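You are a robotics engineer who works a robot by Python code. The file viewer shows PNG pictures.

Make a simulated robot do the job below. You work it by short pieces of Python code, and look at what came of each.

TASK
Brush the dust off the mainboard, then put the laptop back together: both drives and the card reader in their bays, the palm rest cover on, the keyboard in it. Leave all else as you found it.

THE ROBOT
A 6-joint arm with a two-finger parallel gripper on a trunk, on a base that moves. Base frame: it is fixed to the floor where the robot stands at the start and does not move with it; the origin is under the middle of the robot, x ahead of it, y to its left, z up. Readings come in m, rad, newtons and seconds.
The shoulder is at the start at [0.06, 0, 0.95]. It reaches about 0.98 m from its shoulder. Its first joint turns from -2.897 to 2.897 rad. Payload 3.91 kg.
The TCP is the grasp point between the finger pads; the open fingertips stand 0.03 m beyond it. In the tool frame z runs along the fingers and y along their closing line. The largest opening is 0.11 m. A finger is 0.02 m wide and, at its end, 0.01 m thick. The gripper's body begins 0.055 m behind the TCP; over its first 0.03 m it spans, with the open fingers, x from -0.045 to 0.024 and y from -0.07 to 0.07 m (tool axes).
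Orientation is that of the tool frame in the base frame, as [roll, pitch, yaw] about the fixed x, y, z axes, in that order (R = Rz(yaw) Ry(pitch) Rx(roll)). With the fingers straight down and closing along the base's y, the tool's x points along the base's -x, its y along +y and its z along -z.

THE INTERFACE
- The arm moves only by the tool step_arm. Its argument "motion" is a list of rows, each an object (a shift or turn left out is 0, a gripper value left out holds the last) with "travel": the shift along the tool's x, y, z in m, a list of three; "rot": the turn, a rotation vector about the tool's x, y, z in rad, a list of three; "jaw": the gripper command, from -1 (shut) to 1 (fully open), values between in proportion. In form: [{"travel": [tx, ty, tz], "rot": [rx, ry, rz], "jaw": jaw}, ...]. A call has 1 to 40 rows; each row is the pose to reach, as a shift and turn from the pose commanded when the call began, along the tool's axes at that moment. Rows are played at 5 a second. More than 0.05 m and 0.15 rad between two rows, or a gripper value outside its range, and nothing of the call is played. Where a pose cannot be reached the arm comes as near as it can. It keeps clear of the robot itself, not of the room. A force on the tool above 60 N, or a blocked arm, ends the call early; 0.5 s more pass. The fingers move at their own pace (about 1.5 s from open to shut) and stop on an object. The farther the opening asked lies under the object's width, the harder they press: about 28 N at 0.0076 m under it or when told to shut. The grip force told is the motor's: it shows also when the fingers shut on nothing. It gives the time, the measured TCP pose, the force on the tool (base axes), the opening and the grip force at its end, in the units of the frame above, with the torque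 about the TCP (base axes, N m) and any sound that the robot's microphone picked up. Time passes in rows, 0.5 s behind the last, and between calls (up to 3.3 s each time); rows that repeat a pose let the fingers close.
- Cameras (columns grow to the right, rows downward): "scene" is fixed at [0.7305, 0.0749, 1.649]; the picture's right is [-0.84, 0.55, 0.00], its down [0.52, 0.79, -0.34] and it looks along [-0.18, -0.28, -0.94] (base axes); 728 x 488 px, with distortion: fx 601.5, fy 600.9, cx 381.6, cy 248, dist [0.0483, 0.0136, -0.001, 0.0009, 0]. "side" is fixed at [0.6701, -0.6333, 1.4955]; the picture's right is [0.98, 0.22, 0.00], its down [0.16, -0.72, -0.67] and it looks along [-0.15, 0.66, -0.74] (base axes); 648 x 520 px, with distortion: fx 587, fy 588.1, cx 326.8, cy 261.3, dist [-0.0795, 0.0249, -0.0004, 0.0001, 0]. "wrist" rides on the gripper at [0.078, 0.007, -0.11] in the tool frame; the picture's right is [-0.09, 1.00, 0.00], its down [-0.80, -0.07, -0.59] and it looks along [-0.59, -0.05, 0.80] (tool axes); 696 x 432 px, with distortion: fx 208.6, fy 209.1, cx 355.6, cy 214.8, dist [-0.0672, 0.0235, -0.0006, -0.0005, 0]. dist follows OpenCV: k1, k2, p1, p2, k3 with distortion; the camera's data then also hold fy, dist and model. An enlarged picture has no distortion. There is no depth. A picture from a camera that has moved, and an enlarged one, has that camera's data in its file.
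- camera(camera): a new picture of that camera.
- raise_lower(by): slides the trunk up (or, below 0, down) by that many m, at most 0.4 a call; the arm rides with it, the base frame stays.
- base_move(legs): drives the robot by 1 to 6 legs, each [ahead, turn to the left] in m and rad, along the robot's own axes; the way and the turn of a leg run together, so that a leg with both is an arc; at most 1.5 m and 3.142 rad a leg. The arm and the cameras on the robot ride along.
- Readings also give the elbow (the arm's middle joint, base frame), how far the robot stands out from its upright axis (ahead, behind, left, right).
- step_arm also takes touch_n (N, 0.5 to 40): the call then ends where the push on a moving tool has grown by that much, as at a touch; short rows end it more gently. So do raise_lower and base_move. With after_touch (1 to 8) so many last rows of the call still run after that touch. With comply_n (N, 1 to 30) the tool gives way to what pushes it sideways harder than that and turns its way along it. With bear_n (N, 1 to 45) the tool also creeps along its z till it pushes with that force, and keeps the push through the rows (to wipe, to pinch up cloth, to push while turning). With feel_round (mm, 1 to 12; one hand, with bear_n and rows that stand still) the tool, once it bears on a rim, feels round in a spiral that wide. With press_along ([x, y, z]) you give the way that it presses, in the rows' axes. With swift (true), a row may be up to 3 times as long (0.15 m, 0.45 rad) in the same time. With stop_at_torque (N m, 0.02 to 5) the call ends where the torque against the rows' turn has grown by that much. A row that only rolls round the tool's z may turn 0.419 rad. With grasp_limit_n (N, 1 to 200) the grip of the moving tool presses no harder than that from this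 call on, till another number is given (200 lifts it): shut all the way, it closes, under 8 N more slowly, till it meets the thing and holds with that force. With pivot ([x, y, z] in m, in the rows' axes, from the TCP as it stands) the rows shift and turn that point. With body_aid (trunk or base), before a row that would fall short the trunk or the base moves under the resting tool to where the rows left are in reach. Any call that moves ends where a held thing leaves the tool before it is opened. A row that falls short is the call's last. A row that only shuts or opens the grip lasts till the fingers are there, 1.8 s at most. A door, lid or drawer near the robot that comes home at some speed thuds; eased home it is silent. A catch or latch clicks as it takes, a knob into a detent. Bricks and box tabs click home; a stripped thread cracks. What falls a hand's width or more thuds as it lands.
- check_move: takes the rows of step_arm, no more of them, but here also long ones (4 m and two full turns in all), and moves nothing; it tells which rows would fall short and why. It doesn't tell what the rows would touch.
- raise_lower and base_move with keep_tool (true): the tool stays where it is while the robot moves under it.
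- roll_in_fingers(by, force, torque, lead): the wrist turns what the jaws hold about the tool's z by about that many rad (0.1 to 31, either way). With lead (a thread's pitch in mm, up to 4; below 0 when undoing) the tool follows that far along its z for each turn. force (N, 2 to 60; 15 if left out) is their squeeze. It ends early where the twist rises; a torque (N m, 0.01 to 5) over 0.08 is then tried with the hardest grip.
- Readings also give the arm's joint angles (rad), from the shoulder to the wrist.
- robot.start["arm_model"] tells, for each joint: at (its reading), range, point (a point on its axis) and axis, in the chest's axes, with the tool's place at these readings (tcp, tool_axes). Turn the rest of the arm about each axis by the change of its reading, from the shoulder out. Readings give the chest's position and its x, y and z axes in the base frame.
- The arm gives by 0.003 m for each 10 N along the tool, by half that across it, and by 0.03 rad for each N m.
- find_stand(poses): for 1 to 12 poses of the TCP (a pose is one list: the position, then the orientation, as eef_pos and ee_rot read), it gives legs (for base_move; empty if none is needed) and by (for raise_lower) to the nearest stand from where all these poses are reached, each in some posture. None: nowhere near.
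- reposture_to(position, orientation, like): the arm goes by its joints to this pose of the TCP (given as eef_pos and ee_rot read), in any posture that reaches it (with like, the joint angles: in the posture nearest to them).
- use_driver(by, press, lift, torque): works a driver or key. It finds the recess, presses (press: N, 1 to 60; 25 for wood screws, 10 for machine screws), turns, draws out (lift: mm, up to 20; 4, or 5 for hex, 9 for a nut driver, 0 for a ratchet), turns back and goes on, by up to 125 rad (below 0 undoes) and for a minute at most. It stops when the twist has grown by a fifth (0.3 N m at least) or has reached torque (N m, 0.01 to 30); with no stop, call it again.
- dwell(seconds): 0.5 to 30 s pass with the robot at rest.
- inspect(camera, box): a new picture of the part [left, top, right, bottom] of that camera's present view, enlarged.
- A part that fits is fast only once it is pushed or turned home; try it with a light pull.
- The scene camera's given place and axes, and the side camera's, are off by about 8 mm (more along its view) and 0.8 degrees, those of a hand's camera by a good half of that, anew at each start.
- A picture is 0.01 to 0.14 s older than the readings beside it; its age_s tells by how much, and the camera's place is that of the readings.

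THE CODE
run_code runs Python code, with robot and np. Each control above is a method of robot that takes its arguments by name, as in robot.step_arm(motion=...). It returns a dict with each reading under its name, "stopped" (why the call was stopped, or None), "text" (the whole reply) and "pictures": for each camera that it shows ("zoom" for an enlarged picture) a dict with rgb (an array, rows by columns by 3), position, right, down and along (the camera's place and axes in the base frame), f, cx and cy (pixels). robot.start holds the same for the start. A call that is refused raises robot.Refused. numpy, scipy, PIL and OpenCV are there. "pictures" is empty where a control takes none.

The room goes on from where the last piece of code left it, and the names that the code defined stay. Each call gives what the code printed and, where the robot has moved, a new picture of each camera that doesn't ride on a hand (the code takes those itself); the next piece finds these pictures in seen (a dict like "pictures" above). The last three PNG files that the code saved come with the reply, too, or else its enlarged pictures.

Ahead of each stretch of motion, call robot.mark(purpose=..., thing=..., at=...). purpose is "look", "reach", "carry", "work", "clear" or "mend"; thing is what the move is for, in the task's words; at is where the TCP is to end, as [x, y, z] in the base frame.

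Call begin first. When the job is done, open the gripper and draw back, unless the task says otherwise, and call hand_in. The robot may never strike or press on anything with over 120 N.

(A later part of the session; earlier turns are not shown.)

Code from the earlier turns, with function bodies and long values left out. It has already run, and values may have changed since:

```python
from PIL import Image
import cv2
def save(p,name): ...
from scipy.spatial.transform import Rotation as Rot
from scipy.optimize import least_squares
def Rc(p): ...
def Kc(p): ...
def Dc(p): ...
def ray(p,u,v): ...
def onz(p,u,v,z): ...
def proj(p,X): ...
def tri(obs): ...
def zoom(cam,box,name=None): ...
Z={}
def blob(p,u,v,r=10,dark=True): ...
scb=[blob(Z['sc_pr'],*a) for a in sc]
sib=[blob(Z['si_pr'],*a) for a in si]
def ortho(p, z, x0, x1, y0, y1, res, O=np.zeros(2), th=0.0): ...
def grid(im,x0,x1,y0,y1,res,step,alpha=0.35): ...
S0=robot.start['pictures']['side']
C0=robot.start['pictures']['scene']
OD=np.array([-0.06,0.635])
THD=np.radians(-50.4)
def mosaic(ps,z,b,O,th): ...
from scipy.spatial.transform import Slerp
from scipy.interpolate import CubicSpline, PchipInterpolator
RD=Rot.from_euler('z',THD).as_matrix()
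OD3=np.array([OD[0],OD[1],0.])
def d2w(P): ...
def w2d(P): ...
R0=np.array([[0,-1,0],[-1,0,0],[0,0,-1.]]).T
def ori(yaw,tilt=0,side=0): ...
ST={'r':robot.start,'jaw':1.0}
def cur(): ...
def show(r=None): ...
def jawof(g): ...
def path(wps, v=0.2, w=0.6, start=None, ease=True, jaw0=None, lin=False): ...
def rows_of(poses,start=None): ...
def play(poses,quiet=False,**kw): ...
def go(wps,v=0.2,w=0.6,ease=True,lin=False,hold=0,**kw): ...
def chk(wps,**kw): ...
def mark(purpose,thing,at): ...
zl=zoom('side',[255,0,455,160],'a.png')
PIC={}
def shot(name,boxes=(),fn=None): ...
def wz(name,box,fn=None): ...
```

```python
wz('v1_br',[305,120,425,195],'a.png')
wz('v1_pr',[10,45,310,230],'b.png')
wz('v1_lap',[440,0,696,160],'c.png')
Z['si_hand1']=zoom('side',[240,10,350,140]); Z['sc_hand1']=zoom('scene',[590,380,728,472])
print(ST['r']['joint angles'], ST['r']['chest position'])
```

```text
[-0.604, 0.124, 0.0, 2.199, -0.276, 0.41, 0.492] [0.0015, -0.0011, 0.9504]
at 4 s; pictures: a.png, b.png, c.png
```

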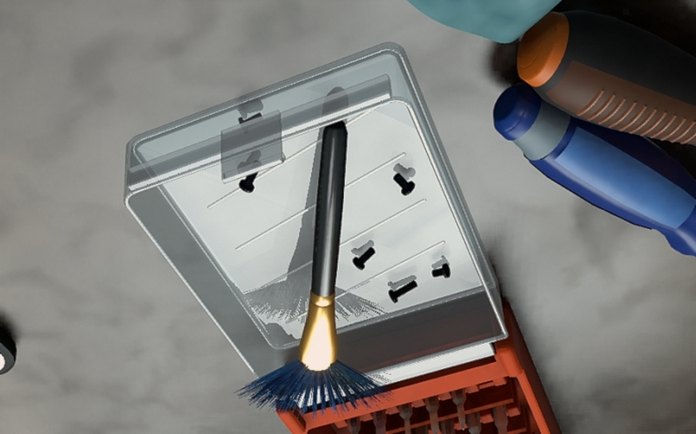

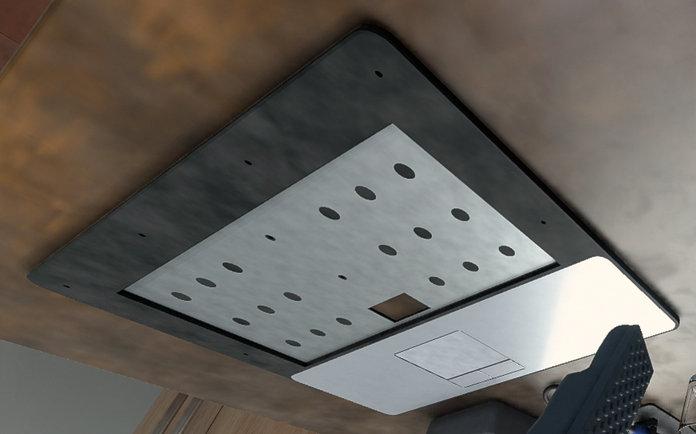

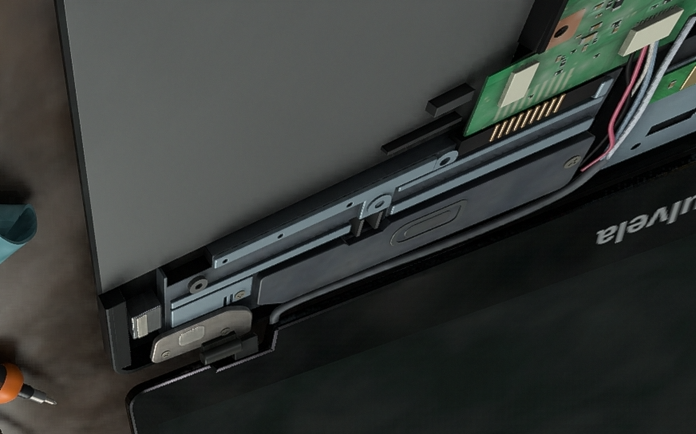

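```python
PIC.update(Z)
CAMOF={}
def camof(name):
    p=PIC[name]; pos=np.array(p['position'])
    if np.linalg.norm(pos-S0['position'])<1e-3: return 'side'
    if np.linalg.norm(pos-C0['position'])<1e-3: return 'scene'
    return 'wrist'
COR={'side':np.zeros(6),'scene':np.zeros(6),'wrist':np.zeros(6)}
PCOR={}
def ortho_R(M):
    U,_,Vt=np.linalg.svd(M); return U@Vt
def cp(name,cor=None):
    p=PIC[name]; c=(cor or COR)[camof(name)]; R=ortho_R(Rc(p))
    q=dict(p); q['position']=np.array(p['position'])+R@c[:3]; R2=R@Rot.from_rotvec(c[3:]).as_matrix()
    q['right'],q['down'],q['along']=R2.T
    return q
OBS={}
def add(pt,pic,u,v,s=1.0): OBS.setdefault(pt,{})[pic]=(u,v,s)
v1=[(404,171),(460,215),(507,251),(365,193),(422,233),(470,266),(329,213),(387,250),(437,281),(270,238),(342,277),(232,267),(292,296),(343,321),(205,282),(266,309),(317,332),(181,296),(241,321),(292,343)]
for i in range(20):
    add('H%d'%i,'sc_pr',*scb[i],0.4); add('H%d'%i,'si_pr',*sib[i],0.4); add('H%d'%i,'v1_pr',*blob(PIC['v1_pr'],*v1[i],r=13 if i<9 else 11),0.5)
for i,a in enumerate([(181,189),(194,212),(207,234)]): add('H%d'%i,'wr0',*blob(PIC['wr0'],*a),0.6)
for n,a,b,c in [('h1',(662,225),(69,135),(378,73)),('h2',(500,170),(130,228),(248,162)),('h3',(329,111),(207,346),(142,235)),('h4',(176,58),(289,471),(66,286)),('h5',(122,189),(408,418),(246,354)),('h6',(622,368),(171,101),(543,222))]:
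    add(n,'sc_pr',*blob(PIC['sc_pr'],*a,r=5),0.6); add(n,'si_pr',*blob(PIC['si_pr'],*b,r=4),0.8); add(n,'v1_pr',*blob(PIC['v1_pr'],*c,r=6),0.7)
add('h1','wr0',*blob(PIC['wr0'],239,130,5),0.7); add('h6','wr0',*blob(PIC['wr0'],271,203,5),0.7)
for n,a,b,c in [('fer0',(298,262),(343,221),(322,297)),('fer1',(384,250),(326,267),(319,366)),('scrA',(302,222),(403,189),(441,268)),('scrB',(203,333),(307,129),None)]:
    add(n,'si_br',*a,3); add(n,'wr0_br',*b,3)
    if c: add(n,'v1_br',*c,3)
add('rimNL','si_br',76,226,4); add('rimNL','wr0_br',497,93,4); add('rimNL','v1_br',407,99,4)
LEVEL=[['H%d'%i for i in range(20)],['h%d'%i for i in range(1,7)]]
PTS={}
def fastproj(q,X):
    cc=(X-q['position'])@Rc(q); xn=cc[:,0]/cc[:,2]; yn=cc[:,1]/cc[:,2]; k1,k2,p1,p2,k3=Dc(q); r2=xn*xn+yn*yn
    f=1+k1*r2+k2*r2**2+k3*r2**3
    return np.stack([q['f']*(xn*f+2*p1*xn*yn+p2*(r2+2*xn*xn))+q['cx'],q.get('fy',q['f'])*(yn*f+p1*(r2+2*yn*yn)+2*p2*xn*yn)+q['cy']],-1)
def ba(verbose=True):
    names=[n for n in OBS if len(OBS[n])>=2]; idx={n:i for i,n in enumerate(names)}
    X0=np.array([tri([(cp(k),o[0],o[1]) for k,o in OBS[n].items()])[0] for n in names])
    pics=sorted({k for n in names for k in OBS[n]})
    per={k:(np.array([idx[n] for n in names if k in OBS[n]]),np.array([OBS[n][k] for n in names if k in OBS[n]])) for k in pics}
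    def f(x):
        cor={'side':x[0:6],'scene':x[6:12],'wrist':x[12:18]}; X=x[18:].reshape(-1,3); res=[]
        for k in pics:
            ii,o=per[k]; res.append(((fastproj(cp(k,cor),X[ii])-o[:,:2])/o[:,2:3]).ravel())
        for c,sp,sr in(('side',0.007,0.012),('scene',0.007,0.012),('wrist',0.004,0.007)): res+= [cor[c][:3]/sp,cor[c][3:]/sr]
        for g in LEVEL:
            z=X[[idx[n] for n in g],2]; res.append((z-z.mean())/0.0002)
        return np.concatenate(res)
    sol=least_squares(f,np.r_[COR['side'],COR['scene'],COR['wrist'],X0.ravel()],loss='soft_l1',x_scale=0.001,f_scale=2)
    x=sol.x; COR.update(side=x[0:6],scene=x[6:12],wrist=x[12:18]); X=x[18:].reshape(-1,3)
    for n in names: PTS[n]=X[idx[n]]
    if verbose:
        for c in COR: print(c,COR[c][:3]*1000,np.degrees(COR[c][3:]))
        for k in pics:
            ii,o=per[k]; e=fastproj(cp(k),X[ii])-o[:,:2]; print(k,len(ii),'rms px',np.sqrt((e**2).mean()).round(2))
ba()
for n in PTS: print(n,w2d(PTS[n]))
```

```text
side [ 3.2783  1.188  -1.7216] [-0.1255  0.2446  0.1374]
scene [ 1.7835  1.6511 17.3562] [-0.255   0.1113 -0.3559]
wrist [ 0.2346  1.1546 -3.1067] [-0.2117  0.1705 -0.0521]
sc_pr 26 rms px 0.08
si_br 5 rms px 1.71
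si_pr 26 rms px 0.08
v1_br 4 rms px 1.59
v1_pr 26 rms px 0.23
wr0 5 rms px 0.42
wr0_br 5 rms px 1.27
H0 [0.846  0.1111 0.7498]
H1 [0.8471 0.1443 0.7498]
H2 [0.848  0.1775 0.7497]
H3 [0.8812 0.11   0.7498]
H4 [0.8822 0.1432 0.7498]
H5 [0.8833 0.1764 0.7498]
H6 [0.9165 0.109  0.7498]
H7 [0.9175 0.1422 0.7498]
H8 [0.9185 0.1754 0.7498]
H9 [0.9717 0.1033 0.7498]
H10 [0.9729 0.1436 0.7498]
H11 [1.0271 0.1057 0.7498]
H12 [1.0281 0.1389 0.7498]
H13 [1.0292 0.1721 0.7498]
H14 [1.0623 0.1047 0.7497]
H15 [1.0634 0.1378 0.7497]
H16 [1.0643 0.171  0.7497]
H17 [1.0976 0.1035 0.7497]
H18 [1.0986 0.1367 0.7498]
H19 [1.0997 0.1698 0.75  ]
h1 [0.7996 0.0742 0.754 ]
h2 [0.9103 0.071  0.754 ]
h3 [1.031  0.0675 0.754 ]
h4 [1.1417 0.0641 0.7539]
h5 [1.1445 0.1585 0.7539]
h6 [0.8025 0.1688 0.7539]
fer0 [0.681  0.2982 0.7642]
fer1 [0.693  0.324  0.7683]
scrA [0.6488 0.3202 0.7497]
scrB [0.6673 0.2697 0.7347]
rimNL [0.6326 0.2379 0.7678]
at 4 s; pictures: none, as the robot has not moved
```

```python
del OBS['scrB']
def T2(*obs):
    X,e=tri([(cp(k),u,v) for k,u,v in obs]); return w2d(X),e*1000
def D(k,u,v,z): return w2d(onz(cp(k),u,v,z))
print('end',T2(('si_br',141,286),('v1_br',337,90)))
f0=w2d(PTS['fer0']); f1=w2d(PTS['fer1']); e0=T2(('si_br',141,286),('v1_br',337,90))[0]
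ub=(f1-e0)/np.linalg.norm(f1-e0); print(ub,np.degrees(np.arctan2(-ub[0],ub[1])),np.degrees(np.arcsin(ub[2])),np.linalg.norm(f0-e0),np.linalg.norm(f1-e0))
nb=np.array([ub[1],-ub[0],0]); nb/=np.linalg.norm(nb)
for a in [(248,183),(403,184),(364,258),(402,290),(441,268)]:
    X=D('v1_br',*a,0.7495); print(X,'along',(X-e0)@ub,'right',(X-e0)@nb)
yawb=np.degrees(np.arctan2(-ub[0],ub[1]))
Rg=ori(yawb,25); zg=Rg[:,2]@RD
G=e0+ub*0.034-zg*0.024
print('G',G)
go([(G-zg*0.05,Rg,jawof(0.024))],v=0.1)
shot('v2',fn='a.png'); wz('v2_br',[295,110,435,230],'b.png')
```

```text
end (array([0.6528, 0.2497, 0.7473]), array([3.9237, 3.9237]))
[0.4619 0.8535 0.2412] -28.422358865959875 13.96006552275389 0.05861195698172684 0.0871130240712967
[0.6868 0.2616 0.7495] along 0.026384427376602827 right 0.024260017349385495
[0.6475 0.2816 0.7495] along 0.025262909744754522 right -0.019835471781902758
[0.6685 0.305  0.7495] along 0.05504158996835572 right -0.01248598238748208
[0.663  0.3243 0.7495] along 0.06893120398646889 right -0.026481319223911583
[0.6487 0.3201 0.7495] along 0.05868816642426313 right -0.037131328892889656
G [0.6637 0.2698 0.7773]
t 6.5 desk [0.6524 0.2483 0.8213] ori [-28.22  24.98   0.03] F(desk) [ 0.4 -0.1 -0.2] T [0.03 0.01 0.02] gap 0.0237 grip 0.1 stop: None {}
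at 7 s; pictures: scene, side, a.png, b.png
```

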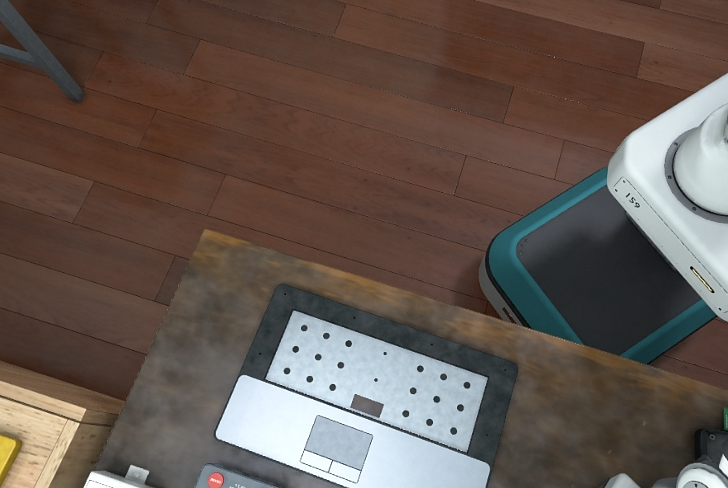

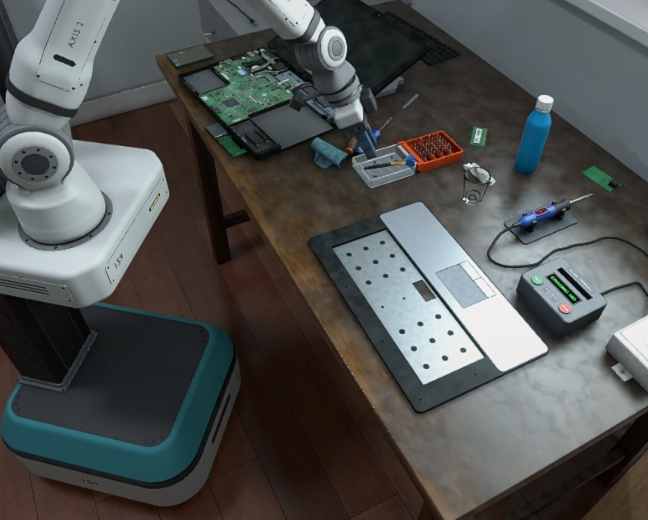

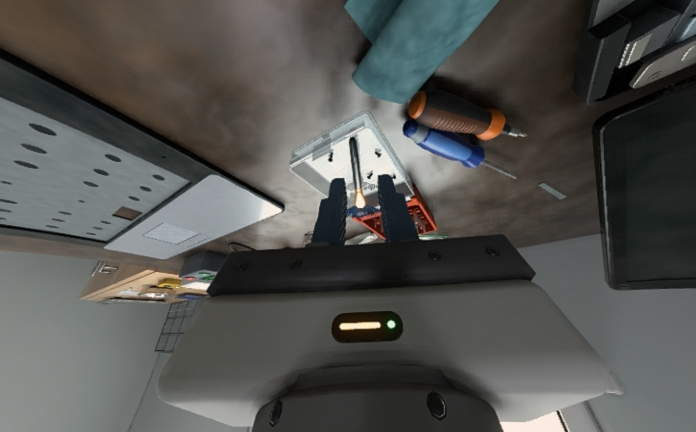

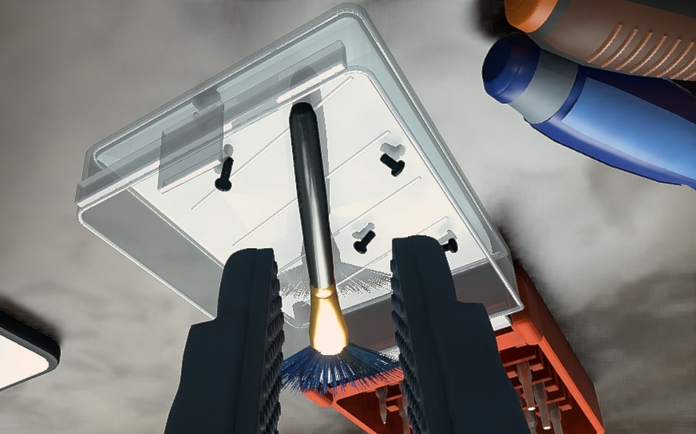

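```python
wz('v2_pr',[0,90,200,260],'a.png')
wz('v2_sd',[395,60,575,210],'b.png')
Z['si_hand2']=PIC['si_hand2']=zoom('side',[315,95,425,183],'c.png')
add('fer0','v2_br',323,290,2); add('fer1','v2_br',330,349,3)
add('end','v2_br',303,106,2); add('end','v1_br',335,124,2); add('end','si_br',143,286,2)
add('scrA','v2_br',451,245,2)
add('scrB','v2_br',223,184,2); add('scrB','v1_br',247,185,2); add('scrB','si_br',213,333,2)
add('scrC','v2_br',398,168,2); add('scrC','v1_br',407,188,2); add('scrC','si_br',207,249,2)
add('scrD','v2_br',360,247,2); add('scrD','v1_br',358,262,2)
def guess(pic,names):
    return {n:fastproj(cp(pic),PTS[n][None])[0].round(0) for n in names}
print(guess('v2_pr',['H%d'%i for i in range(20)]+['h6']))
ba()
for n in ['end','fer0','fer1','scrA','scrB','scrC','scrD','H0']: print(n,w2d(PTS[n]))
```

```text
{'H0': array([200., 108.]), 'H1': array([356., 174.]), 'H2': array([474., 223.]), 'H3': array([180., 155.]), 'H4': array([326., 210.]), 'H5': array([440., 252.]), 'H6': array([163., 195.]), 'H7': array([301., 241.]), 'H8': array([410., 277.]), 'H9': array([124., 241.]), 'H10': array([278., 284.]), 'H11': array([125., 286.]), 'H12': array([241., 314.]), 'H13': array([336., 338.]), 'H14': array([115., 307.]), 'H15': array([226., 332.]), 'H16': array([318., 353.]), 'H17': array([107., 327.]), 'H18': array([212., 349.]), 'H19': array([300., 367.]), 'h6': array([488., 171.])}
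side [ 6.3358 -0.8863 -0.5074] [-0.1311  0.2216 -0.0314]
scene [ 1.1268  3.2343 16.4005] [-0.345   0.0881 -0.5103]
wrist [ 0.8207  3.0337 -2.0824] [-0.2839  0.3547 -0.0738]
sc_pr 26 rms px 0.07
si_br 7 rms px 2.01
si_pr 26 rms px 0.09
v1_br 8 rms px 1.01
v1_pr 26 rms px 0.23
v2_br 7 rms px 1.05
wr0 5 rms px 0.4
wr0_br 4 rms px 1.38
end [0.6551 0.2536 0.7531]
fer0 [0.6803 0.3015 0.7663]
fer1 [0.6925 0.3262 0.7705]
scrA [0.6476 0.3234 0.7513]
scrB [0.6864 0.2634 0.7525]
scrC [0.6459 0.285  0.7521]
scrD [0.6696 0.3068 0.7528]
H0 [0.8457 0.1141 0.7511]
at 7 s; pictures: a.png, b.png, c.png
```

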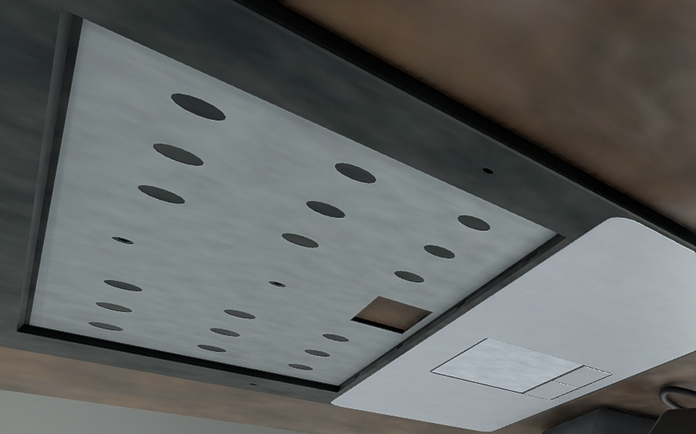

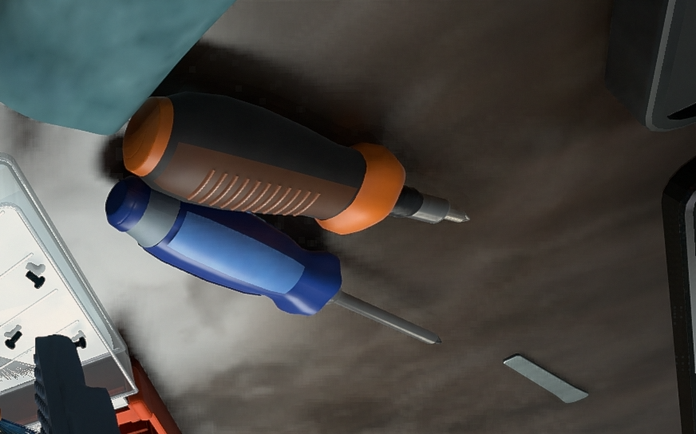

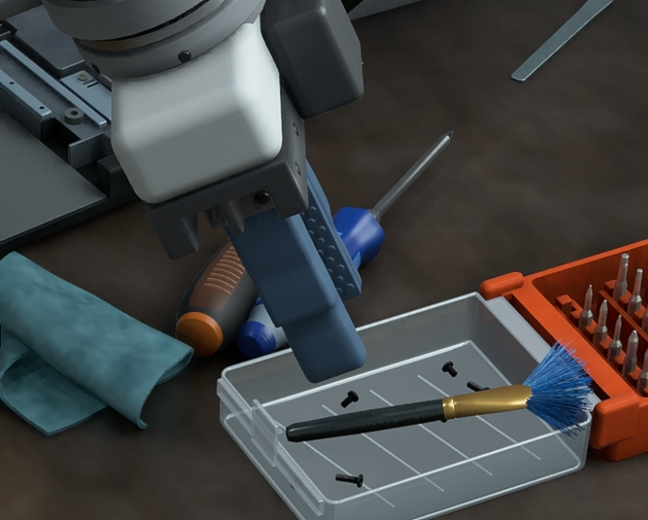

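```python
def cc_blob(p,u,v,r=40):
    g=cv2.GaussianBlur(p['rgb'].astype(np.float32).mean(2),(0,0),0.6); u0,v0=int(round(u)),int(round(v))
    y0,x0=max(0,v0-r//2),max(0,u0-r); w=g[y0:v0+r//2+1,x0:u0+r+1]
    th=(np.median(w)+g[v0,u0])/2; n,lab=cv2.connectedComponents((w<th).astype(np.uint8))
    yy,xx=np.nonzero(lab==lab[v0-y0,u0-x0]); return xx.mean()+x0,yy.mean()+y0
g=guess('v2_pr',['H%d'%i for i in range(20)])
for n,(u,v) in g.items():
    if n in('H9','H10'): continue
    a=cc_blob(PIC['v2_pr'],u,v); add(n,'v2_pr',*a,0.7)
add('h6','v2_pr',487.5,171,0.8)
add('sdO','v2_sd',469,218,1); add('sdO','si_br',150,29,1.5); add('sdB','v2_sd',441,341,1); add('sdB','si_hand2',452,131,1.5)
ba()
for n in ['end','fer0','fer1','scrA','scrB','scrC','scrD','H0','h1','sdO','sdB']: print(n,w2d(PTS[n]))
def draw(name,polys,fn=None,col=(255,0,0),closed=True,im=None):
    q=cp(name); im=q['rgb'].copy() if im is None else im
    for P in polys:
        uv=fastproj(q,np.array(P,float))
        cv2.polylines(im,[np.round(uv*16).astype(np.int32)],closed,col,1,cv2.LINE_AA,4)
    if fn: Image.fromarray(im).save(fn)
    return im
def fingers(tcp,gap):
    p,R=tcp; out=[]
    for s_ in(1,-1):
        out.append([p+R@np.array(x) for x in [(0.01,s_*gap/2,0.03),(0.01,s_*(gap/2+0.01),0.03),(-0.01,s_*(gap/2+0.01),0.03),(-0.01,s_*gap/2,0.03)]])
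        out.append([p+R@np.array(x) for x in [(0.01,s_*gap/2,0.03),(0.01,s_*gap/2,-0.01),(-0.01,s_*gap/2,-0.01),(-0.01,s_*gap/2,0.03)]])
    return out
draw('v2_br',fingers(cur(),0.0237),'a.png'); draw('si_hand2',fingers(cur(),0.0237),'b.png');
```

```text
side [ 7.4592 -3.3382  2.2254] [-0.0914  0.1253 -0.1114]
scene [ 3.3845  4.5339 15.6083] [-0.3868  0.1147 -0.6235]
wrist [ 3.9218  2.7503 -2.7278] [-0.3074  0.4242 -0.1706]
sc_pr 26 rms px 0.08
si_br 8 rms px 1.75
si_hand2 1 rms px 0.02
si_pr 26 rms px 0.1
v1_br 8 rms px 1.03
v1_pr 26 rms px 0.26
v2_br 7 rms px 1.0
v2_pr 19 rms px 0.15
v2_sd 2 rms px 0.12
wr0 5 rms px 0.41
wr0_br 4 rms px 1.39
end [0.6517 0.254  0.7542]
fer0 [0.6767 0.3019 0.7672]
fer1 [0.6888 0.3265 0.7714]
scrA [0.6441 0.3235 0.7523]
scrB [0.6829 0.2639 0.7534]
scrC [0.6425 0.2852 0.7532]
scrD [0.666  0.3069 0.7539]
H0 [0.8423 0.1152 0.752 ]
h1 [0.7961 0.0781 0.7562]
sdO [0.5245 0.3296 0.7578]
sdB [0.5277 0.3947 0.759 ]
at 7 s; pictures: a.png, b.png
```

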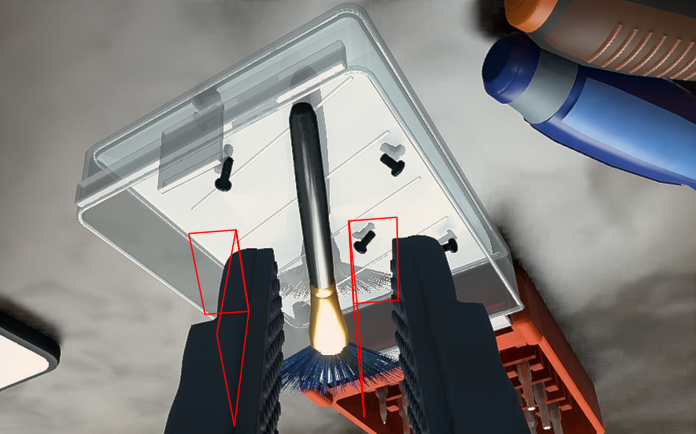

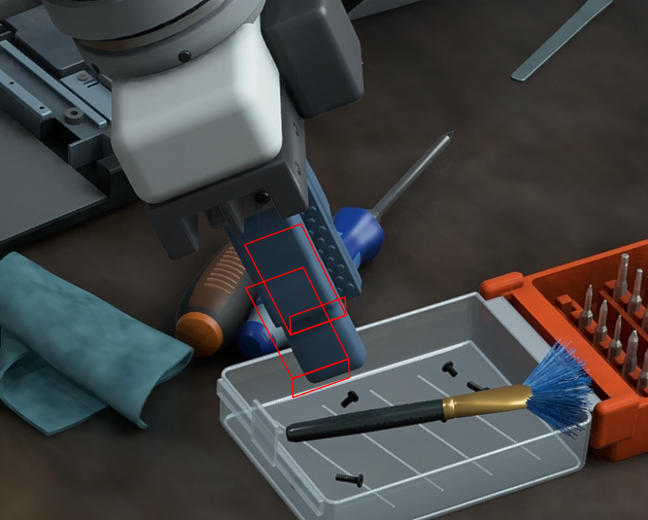

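```python
print(ST['r']['text'])
AM=robot.start['arm_model']
def fk(q,chest=None,axes=None):
    pts=np.array(AM['point']+[AM['tcp']],float); ax=np.array(AM['axis'],float); R=np.array(AM['tool_axes'],float).T
    for i in range(7):
        if np.linalg.norm(ax[i])<0.5: continue
        Ri=Rot.from_rotvec(ax[i]/np.linalg.norm(ax[i])*(q[i]-AM['at'][i])).as_matrix()
        pts[i+1:]=(pts[i+1:]-pts[i])@Ri.T+pts[i]; ax[i+1:]=ax[i+1:]@Ri.T; R=Ri@R
    c=np.array(ST['r']['chest position'] if chest is None else chest); A=np.array(ST['r']['chest axes'] if axes is None else axes).T
    return pts@A.T+c,A@R
pp,RR=fk(ST['r']['joint angles']); print(w2d(pp[-1]),w2d(cur()[0]))
pp,RR=fk([-0.604, 0.124, 0.0, 2.199, -0.276, 0.41, 0.492]); print(w2d(pp[-1]),w2d(PIC['v1']['tcp'][0]))
pp,RR=fk(robot.start['joint angles']); print(w2d(pp[-1]),w2d(robot.start['eef_pos']))
for k in('v1','v2'):
    p,R=PIC[k]['tcp']; print(R.T@(PIC[k]['position']-p), (R.T@Rc(PIC[k])).T.ravel())
wz('v2_f',[305,160,421,232],'a.png'); save(PIC['si_hand1'],'b.png'); save(PIC['sc_hand1'],'c.png')
```

```text
t: 6.5
eef_pos: [0.5472, 0.2906, 0.8213]
ee_rot: [3.141, 0.436, -2.943]
wrist_force: [0.2, -0.4, -0.2]
ft_torque: [0.03, -0.02, 0.02]
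finger_gap: 0.0237
grip_force: 0.1
joint angles: [-0.595, 0.52, 0.0, 1.965, -0.586, 0.298, 0.929]
elbow: [0.25, 0.1305, 1.2807]
joints allow a turn about the tool's z of: [2.094, -4.014]
trunk travel left (down, up): [-0.375, 0.235]
robot x, y, heading: [0.0004, -0.0019, 0.0]
stands out: [0.574, 0.26, 0.345, 0.263]
chest position: [0.0015, -0.0012, 0.9504]
chest axes: [[1.0, 0.0001, -0.0001], [-0.0001, 1.0, 0.0001], [0.0001, -0.0001, 1.0]]
[0.6552 0.2496 0.8231] [0.6524 0.2483 0.8213]
[0.6304 0.151  0.9318] [0.628  0.1518 0.9301]
[ 0.9547 -0.2996  0.9603] [ 0.9549 -0.3004  0.9598]
[ 0.0793  0.0036 -0.1104] [-0.0861  0.9964 -0.0004 -0.8008 -0.0694 -0.5948 -0.5927 -0.0508  0.8037]
[ 0.077   0.0055 -0.1095] [-0.089   0.996  -0.0002 -0.8017 -0.0717 -0.5934 -0.5911 -0.0528  0.8049]
at 7 s; pictures: a.png, b.png, c.png
```

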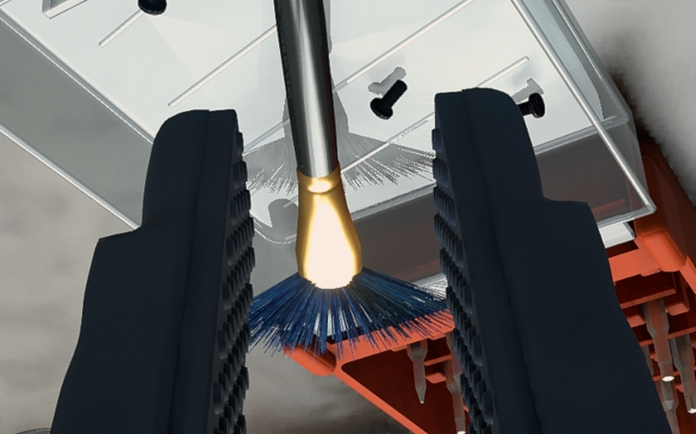

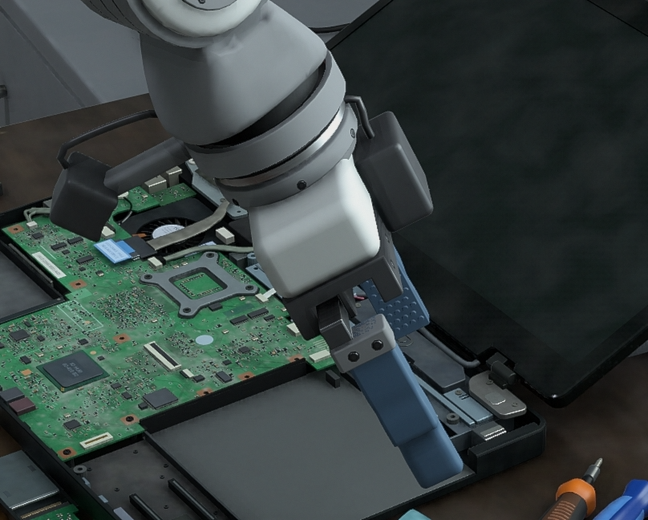

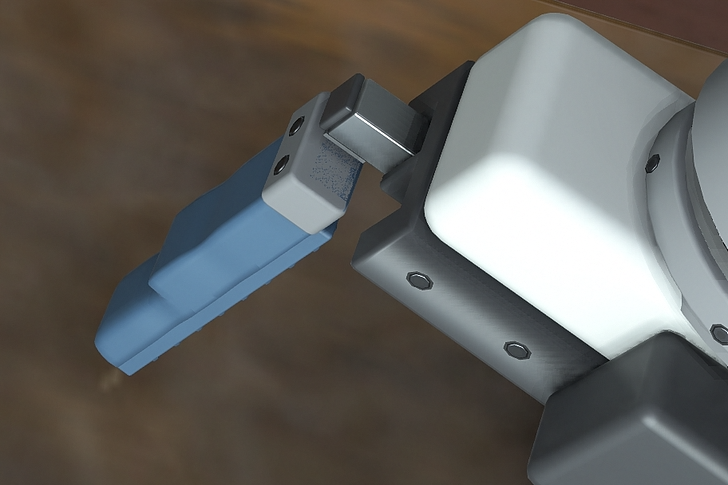

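```python
Q0=robot.start['joint angles']; Q1=[-0.604, 0.124, 0.0, 2.199, -0.276, 0.41, 0.492]; Q2=ST['r']['joint angles']
def fkp(q=None):
    pp,R=fk(ST['r']['joint angles'] if q is None else q); return pp[-1],ortho_R(R)
STOP={'wr0':fkp(Q0),'v1':fkp(Q1),'v2':fkp(Q2)}
for k in STOP:
    p,R=STOP[k]; print(k,R.T@(PIC[k]['position']-p), (R.T@Rc(PIC[k])).T.ravel())
MP=np.array([0.078,0.007,-0.11]); MR=ortho_R(np.mean([STOP[k][1].T@Rc(PIC[k]) for k in STOP],0))
def stopof(name): return name.split('_')[0]
def cp(name,cor=None):
    cor=cor or COR; p=PIC[name]; cam=camof(name); c=cor[cam]
    if cam=='wrist':
        t,Rt=tcpof(stopof(name),cor); pos=t+Rt@MP; R=Rt@MR
    else: pos=np.array(p['position']); R=ortho_R(Rc(p))
    q=dict(p); q['position']=pos+R@c[:3]; R2=R@Rot.from_rotvec(c[3:]).as_matrix(); q['right'],q['down'],q['along']=R2.T
    return q
def tcpof(st,cor=None):
    t,Rt=STOP[st]; e=(cor or COR).get('@'+st,np.zeros(6)); return t+e[:3],Rot.from_rotvec(e[3:]).as_matrix()@Rt
FIX=[]  # (pic, stop, tool xyz, u, v, sigma)
FIX+=[('v2_f','v2',(0.0091,-0.01185,0.0296),236,109,2.5),('v2_f','v2',(0.0091,0.01185,0.0296),436,92,2.5),
      ('si_hand2','v2',(0,-0.0205,0.03),339,376,3),('si_hand1','v1',(0,-0.0637,0.03),443,480,3),('sc_hand1','v1',(0,-0.060,0.03),110,364,5)]
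from scipy.sparse import lil_matrix
def ba(verbose=True):
    names=[n for n in OBS if len(OBS[n])>=2]; idx={n:i for i,n in enumerate(names)}
    X0=np.array([PTS[n] if n in PTS else tri([(cp(k),o[0],o[1]) for k,o in OBS[n].items()])[0] for n in names])
    pics=sorted({k for n in names for k in OBS[n]})
    per={k:(np.array([idx[n] for n in names if k in OBS[n]]),np.array([OBS[n][k] for n in names if k in OBS[n]])) for k in pics}
    keys=['side','scene','wrist']+['@'+s_ for s_ in sorted({stopof(k) for k in pics if camof(k)=='wrist'}|{f[1] for f in FIX})]; nk=6*len(keys)
    def fcam(x):
        cor={k:x[6*i:6*i+6] for i,k in enumerate(keys)}; X=x[nk:].reshape(-1,3); res=[]
        for k in pics:
            ii,o=per[k]; res.append(((fastproj(cp(k,cor),X[ii])-o[:,:2])/o[:,2:3]).ravel())
        for k,st,xt,u,v,s_ in FIX:
            t,Rt=tcpof(st,cor); res.append((fastproj(cp(k,cor),(t+Rt@np.array(xt))[None])[0]-(u,v))/s_)
        for c in keys:
            sp,sr={'side':(0.008,0.012),'scene':(0.008,0.012),'wrist':(0.004,0.007)}.get(c,SIG.get(c,(0.0007,0.002))); res+= [cor[c][:3]/sp,cor[c][3:]/sr]
        for g in LEVEL:
            z=X[[idx[n] for n in g if n in idx],2]; res.append((z[1:]-z[0])/0.0002)
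        return np.concatenate(res)
    x0=np.r_[np.concatenate([COR.get(k,np.zeros(6)) for k in keys]),X0.ravel()]
    m=len(fcam(x0)); Sp=lil_matrix((m,len(x0)),dtype=int); Sp[:,:nk]=1; r_=0
    for k in pics:
        for i in per[k][0]: Sp[r_:r_+2,nk+3*i:nk+3*i+3]=1; r_+=2
    r_+=2*len(FIX)+nk
    for g in LEVEL:
        gi=[idx[n] for n in g if n in idx]
        for i in gi[1:]: Sp[r_,nk+3*i+2]=1; Sp[r_,nk+3*gi[0]+2]=1; r_+=1
    from scipy.optimize._numdiff import approx_derivative, group_columns
    from scipy.sparse.linalg import spsolve
    import scipy.sparse as sps
    grp=group_columns(Sp); x=x0
    for it in range(8):
        r=fcam(x); J=approx_derivative(fcam,x,method='2-point',abs_step=1e-7,sparsity=(Sp,grp)); w=1/np.sqrt(1+(r/2.5)**2)
        Hh=(J.T@sps.diags(w)@J).tocsc(); dx=spsolve(Hh+sps.eye(len(x))*1e-3,-J.T@(w*r)); x=x+dx
        if np.abs(dx).max()<2e-5: break
    for i,k in enumerate(keys): COR[k]=x[6*i:6*i+6]
    X=x[nk:].reshape(-1,3)
    for n in names: PTS[n]=X[idx[n]]
    if verbose:
        for c in keys: print(c,(COR[c][:3]*1000).round(1),np.degrees(COR[c][3:]).round(2))
        print('rms',{k:(len(per[k][0]),float(np.sqrt(((fastproj(cp(k),X[per[k][0]])-per[k][1][:,:2])**2).mean()).round(2))) for k in pics})
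        for k,st,xt,u,v,s_ in FIX:
            t,Rt=tcpof(st); print(k,(fastproj(cp(k),(t+Rt@np.array(xt))[None])[0]-(u,v)).round(1),end='; ')
        print()
SIG={}
ba()
for n in ['end','fer0','fer1','scrA','scrB','scrC','scrD','H0','h1','sdO','sdB']: 
    t,Rt=tcpof('v2'); print(n,w2d(PTS[n]),Rt.T@(PTS[n]-t))
```

```text
wr0 [ 0.0787  0.0063 -0.1085] [-0.0881  0.9961  0.002  -0.8011 -0.0695 -0.5946 -0.5922 -0.054   0.804 ]
v1 [ 0.0798  0.0063 -0.109 ] [-0.087   0.9963  0.0002 -0.8017 -0.0699 -0.5936 -0.5914 -0.0518  0.8046]
v2 [ 0.0799  0.0073 -0.1089] [-0.0881  0.9961  0.0001 -0.8017 -0.0707 -0.5934 -0.5912 -0.0524  0.8048]
side [ 2.6 -0.8 -3. ] [-0.17  0.1   0.26]
scene [  7.1 -14.   20.3] [-0.9  -0.19 -0.23]
wrist [-5.3  1.9 -6.9] [-0.19  0.13 -0.08]
@v1 [-0.2  0.3  0.1] [-0.02  0.06  0.  ]
@v2 [ 0.3 -0.4 -0.1] [-0.   -0.06  0.  ]
@wr0 [0.  0.1 0.1] [ 0.03 -0.02  0.03]
rms {'sc_pr': (26, 0.08), 'si_br': (8, 1.77), 'si_hand2': (1, 0.43), 'si_pr': (26, 0.09), 'v1_br': (8, 0.9), 'v1_pr': (26, 0.23), 'v2_br': (7, 0.9), 'v2_pr': (19, 0.11), 'v2_sd': (2, 0.13), 'wr0': (5, 0.43), 'wr0_br': (4, 1.12)}
v2_f [ 7.9 -1.4]; v2_f [-9.2  1.3]; si_hand2 [ 1.3 -2.5]; si_hand1 [2.6 1.7]; sc_hand1 [  6.6 -19.7]; 
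end [0.6587 0.2454 0.7576] [ 0.0297 -0.0048  0.0583]
fer0 [0.6838 0.2926 0.7706] [-0.0243 -0.0045  0.0691]
fer1 [0.696  0.3173 0.7746] [-0.0509 -0.0035  0.0771]
scrA [0.6515 0.3142 0.7558] [-0.0214  0.0342  0.0841]
scrB [0.6899 0.2551 0.7567] [ 0.0089 -0.0276  0.0689]
scrC [0.6498 0.2765 0.7565] [0.0092 0.0178 0.0691]
scrD [0.6732 0.2978 0.7572] [-0.0182  0.0073  0.0811]
H0 [0.8478 0.1063 0.7555] [ 0.0603 -0.2371  0.046 ]
h1 [0.8017 0.0698 0.7598] [ 0.1075 -0.2139  0.0193]
sdO [0.5329 0.3209 0.761 ] [0.022  0.1418 0.0583]
sdB [0.5363 0.3858 0.7619] [-0.0317  0.1696  0.0823]
at 7 s; pictures: none, as the robot has not moved
```

```python
FIX[:]=[('v2_f','v2',(0.0091,-0.0129,0.0296),236,109,2.5),('v2_f','v2',(0.0091,0.0129,0.0296),436,92,2.5),
      ('si_hand2','v2',(0,-0.0210,0.03),339,376,3),('si_hand1','v1',(0,-0.0642,0.03),443,480,3),('sc_hand1','v1',(-0.009,-0.0605,0.0295),111,362,6)]
ba()
for n in ['end','fer0','fer1','scrA','scrB','scrC','scrD','H0','h1','sdO','sdB']: 
    t,Rt=tcpof('v2'); print(n,w2d(PTS[n]),Rt.T@(PTS[n]-t))
draw('v2_f',fingers(tcpof('v2'),0.0237),'a.png'); draw('si_hand1',fingers(tcpof('v1'),0.11),'b.png'); draw('sc_hand1',fingers(tcpof('v1'),0.11),'c.png');
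```

```text
side [ 1.6  0.6 -2.6] [-0.13  0.2   0.21]
scene [ 2.  -1.9 18.5] [-0.15  0.09 -0.3 ]
wrist [-5.4  1.8 -6.3] [-0.21  0.15 -0.05]
@v1 [-0.4  0.2  0.2] [-0.    0.05  0.01]
@v2 [ 0.4 -0.2 -0.2] [-0.01 -0.05 -0.01]
@wr0 [0. 0. 0.] [ 0.02 -0.02  0.02]
rms {'sc_pr': (26, 0.08), 'si_br': (8, 1.78), 'si_hand2': (1, 0.45), 'si_pr': (26, 0.07), 'v1_br': (8, 0.9), 'v1_pr': (26, 0.23), 'v2_br': (7, 0.9), 'v2_pr': (19, 0.1), 'v2_sd': (2, 0.14), 'wr0': (5, 0.42), 'wr0_br': (4, 1.13)}
v2_f [-0.2 -0.9]; v2_f [-0.4  0.4]; si_hand2 [-0.3 -3.1]; si_hand1 [1.3 0.6]; sc_hand1 [-1.1 -1.9]; 
end [0.659  0.2461 0.757 ] [ 0.0293 -0.0048  0.0591]
fer0 [0.6841 0.2934 0.77  ] [-0.0247 -0.0045  0.0699]
fer1 [0.6963 0.3181 0.7741] [-0.0514 -0.0036  0.0779]
scrA [0.6518 0.3151 0.7552] [-0.0218  0.0342  0.085 ]
scrB [0.6902 0.2558 0.7561] [ 0.0086 -0.0276  0.0697]
scrC [0.65   0.2773 0.7559] [0.0088 0.0178 0.0699]
scrD [0.6733 0.2983 0.757 ] [-0.0185  0.0073  0.0814]
H0 [0.8483 0.1069 0.7549] [ 0.0601 -0.2374  0.0468]
h1 [0.8021 0.0702 0.7591] [ 0.1073 -0.2141  0.0201]
sdO [0.533  0.3218 0.7604] [0.0216 0.142  0.059 ]
sdB [0.5365 0.3867 0.7614] [-0.0322  0.1697  0.083 ]
at 7 s; pictures: a.png, b.png, c.png
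```

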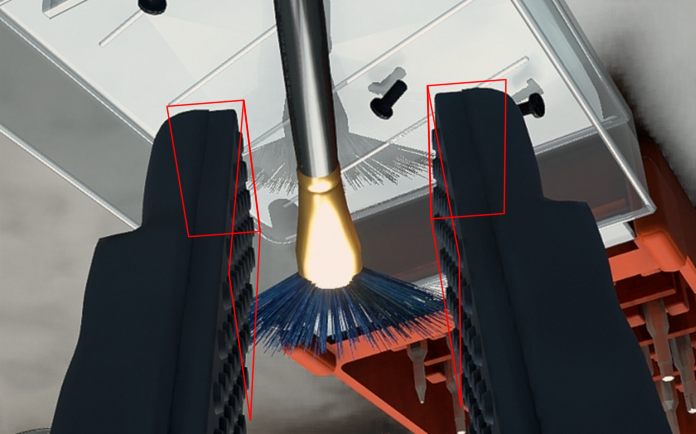

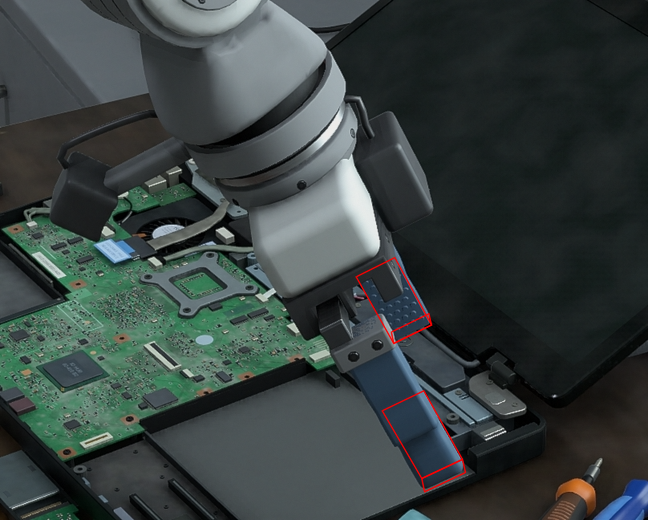

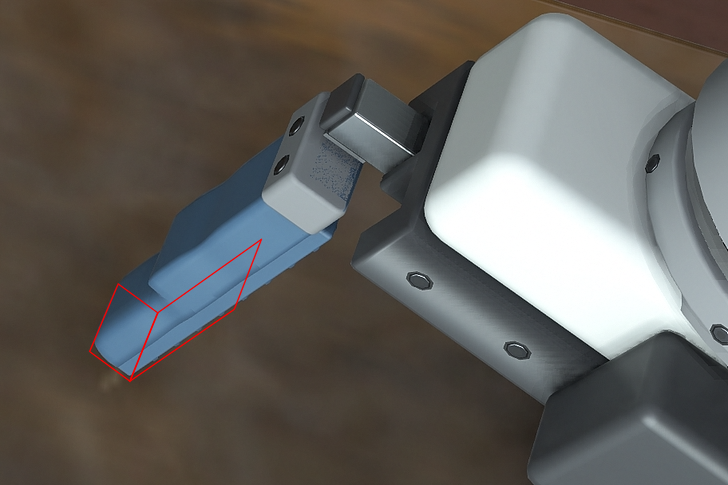

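```python
ST['cmd']=tcpof('v2')
def cur(): return ST['cmd'][0].copy(),ST['cmd'][1].copy()
def eul(R): return Rot.from_matrix(RD.T@R@R0.T).as_euler('ZXY',degrees=True)
def show(r=None):
    r=r or ST['r']; p,R=fkp(r['joint angles']); c,Rcm=cur()
    extra=[l for l in r['text'].split('\n') if not l.startswith(('t:','eef_pos','ee_rot','wrist_force','ft_torque','finger_gap','grip_force','joint angles','elbow','joints allow','trunk travel','robot x','stands out','chest'))]
    print('t',r['t'],'cmd',w2d(c),eul(Rcm).round(1),'| fk',w2d(p),eul(R).round(1),'| read',w2d(r['eef_pos']),'\n   F',np.round(np.array(r['wrist_force'])@RD,1),'T',np.round(np.array(r['ft_torque'])@RD,2),'gap',r['finger_gap'],'grip',r['grip_force'],'q',r['joint angles'],'stop:',r['stopped'],extra)
def play(poses,quiet=False,**kw):
    i=0
    while i<len(poses):
        n=len(poses)-i; n=n if n<=40 else (40 if n>=46 else n-6)
        ch=poses[i:i+n]; i+=n
        r=robot.step_arm(motion=rows_of(ch),**kw); ST['r']=r; ST['jaw']=ch[-1][2]
        if r['stopped'] or kw.get('bear_n') or kw.get('comply_n'): ST['cmd']=fkp()
        else: ST['cmd']=(ch[-1][0],ch[-1][1])
        if r['stopped']: break
    if not quiet: show()
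    return r
def grip(j,n=1,**kw):
    p,R=cur(); return play([(p,R,j)]*n,**kw)
def stop_here(name):
    STOP[name]=fkp(); STOPCMD[name]=cur()
STOPCMD={}
def shot(name,fn=None):
    stop_here(name); p=robot.camera(camera='wrist')['pictures']['wrist']; PIC[name]=p
    if fn: save(p,fn)
    return p
def wz(name,box,fn=None):
    p=zoom('wrist',box,fn); PIC[name]=p; return p
def sz(name,box,fn=None,cam='side'):
    p=zoom(cam,box,fn); PIC[name]=p; return p
p,R=cur()
Gb=p+R@np.array([-0.008,-0.0046,0.0435]); Rb=R.copy()
mark('reach','brush',w2d(Gb))
go([(w2d(p+R@np.array([-0.007,-0.0046,0.018])),R,jawof(0.018)),(w2d(Gb),R,None)],v=0.05)
grip(-1)
shot('v3'); wz('v3_f',[295,130,435,240],'a.png'); sz('si_3',[330,110,440,198],'b.png')
```

```text
t 8.5 cmd [0.6717 0.2702 0.7869] [-28.3  25.    0.1] | fk [0.6726 0.2709 0.7875] [-28.4  24.9   0.1] | read [0.6702 0.2708 0.7875] 
   F [ 0.5 -0.  -0.1] T [0.   0.   0.01] gap 0.0188 grip 0.0 q [-0.565, 0.625, 0.0, 1.897, -0.632, 0.258, 0.953] stop: None []
t 9.3 cmd [0.6717 0.2702 0.7869] [-28.3  25.    0.1] | fk [0.6726 0.2704 0.7865] [-28.3  24.9   0. ] | read [0.6702 0.2708 0.7874] 
   F [-0.6 -0.1 -0.6] T [ 0.01  0.01 -0.02] gap 0.006 grip 28.1 q [-0.565, 0.627, 0.0, 1.897, -0.634, 0.258, 0.955] stop: None ['mean force: [0.29, 0.2, -0.09]']
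at 9 s; pictures: scene, side, a.png, b.png
```

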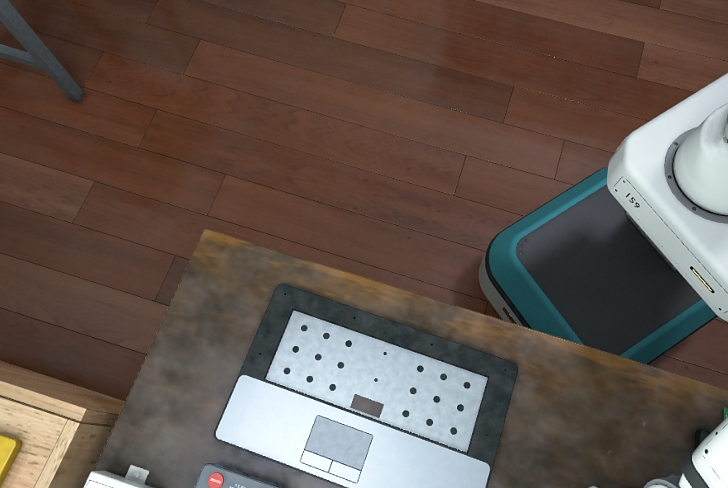

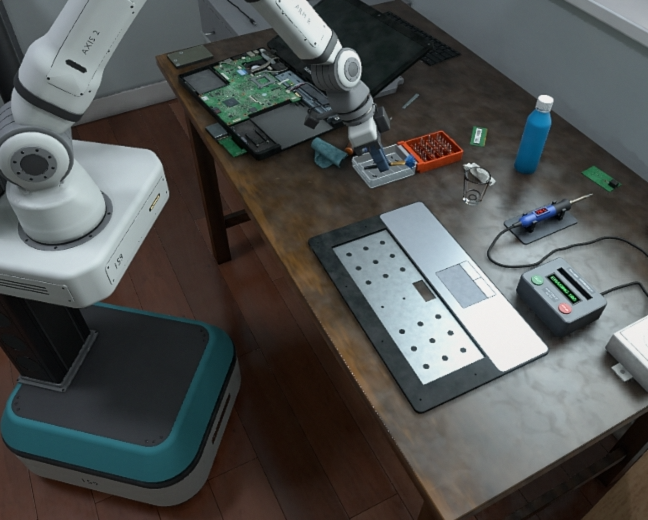

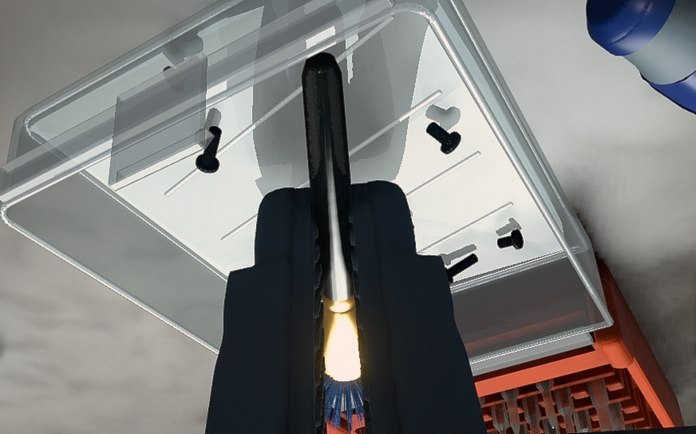

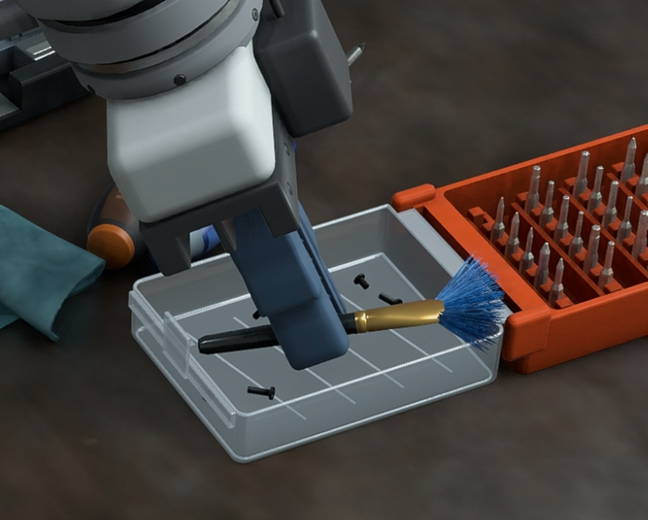

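```python
BRUSH_HOME=cur()
g=w2d(Gb)
wp=[(g+[0,-0.003,0.04],Rb,None),((0.60,0.24,0.875),ori(-18,12),None),((0.31,0.19,0.895),ori(7,-30),None)]
chk(wp)
mark('carry','brush',(0.31,0.19,0.895))
go(wp,v=[0.08,0.18,0.2])
shot('v4','a.png'); wz('v4_mb',[215,75,505,255],'b.png')
```

```text
every row is in reach
t 12.8 cmd [0.31  0.19  0.895] [  7. -30.   0.] | fk [0.308  0.1899 0.895 ] [  6.6 -29.9  -0.3] | read [0.3074 0.1898 0.894 ] 
   F [-0.7 -0.1 -0.1] T [ 0.   -0.04  0.01] gap 0.006 grip 28.2 q [-1.115, 0.799, 0.0, 1.23, 0.147, 1.614, 0.276] stop: None []
at 13 s; pictures: scene, side, a.png, b.png
```

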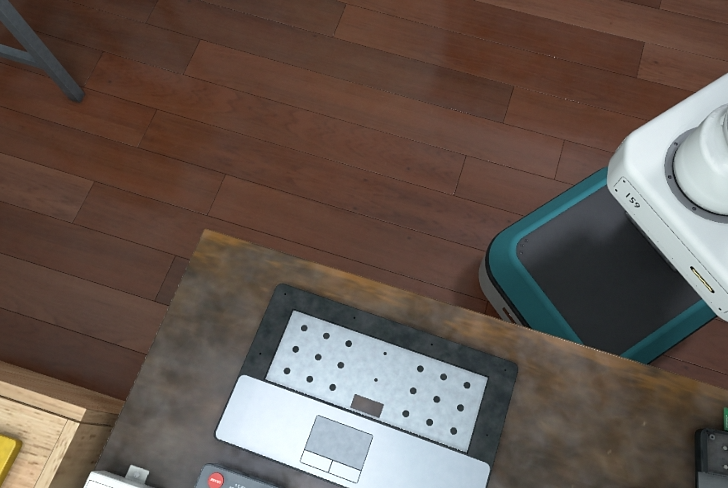

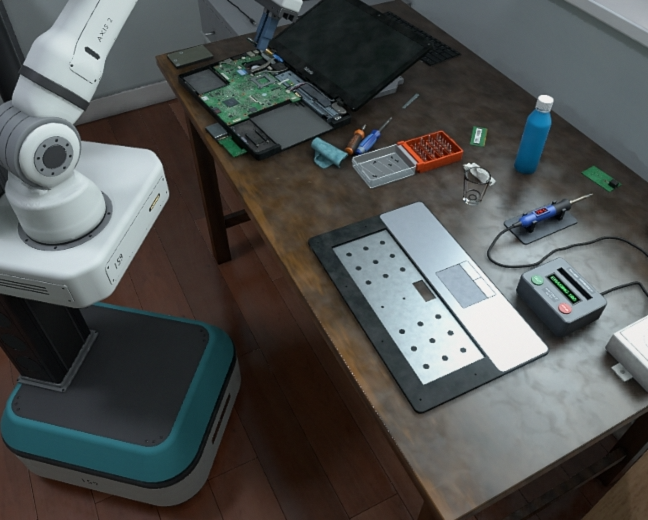

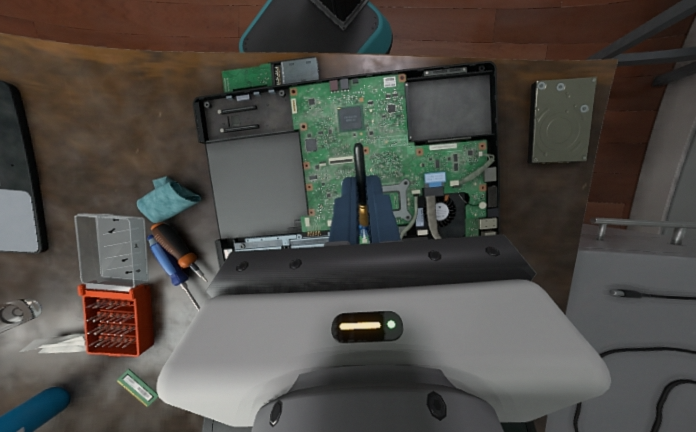

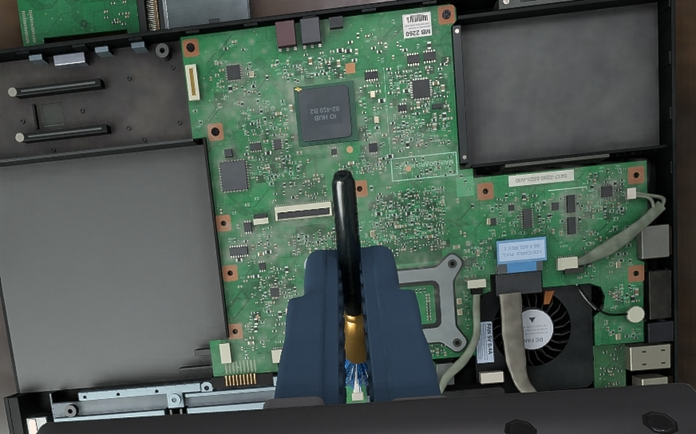

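```python
V4=[]
for i,x in enumerate((185,285,385,490)):
    for j,y in enumerate((50,112,174)):
        n='v4_t%d%d'%(i,j); wz(n,[x,y,x+116,y+72]); V4.append(n)
wz('v4_cr',[185,50,335,150],'a.png'); wz('v4_hd',[395,55,605,175],'b.png'); sz('si_4',[225,0,335,88],'c.png')
wz('v4_tray',[60,170,220,320]); wz('v4_pr',[0,70,130,260])
```

```text
at 13 s; pictures: a.png, b.png, c.png
```

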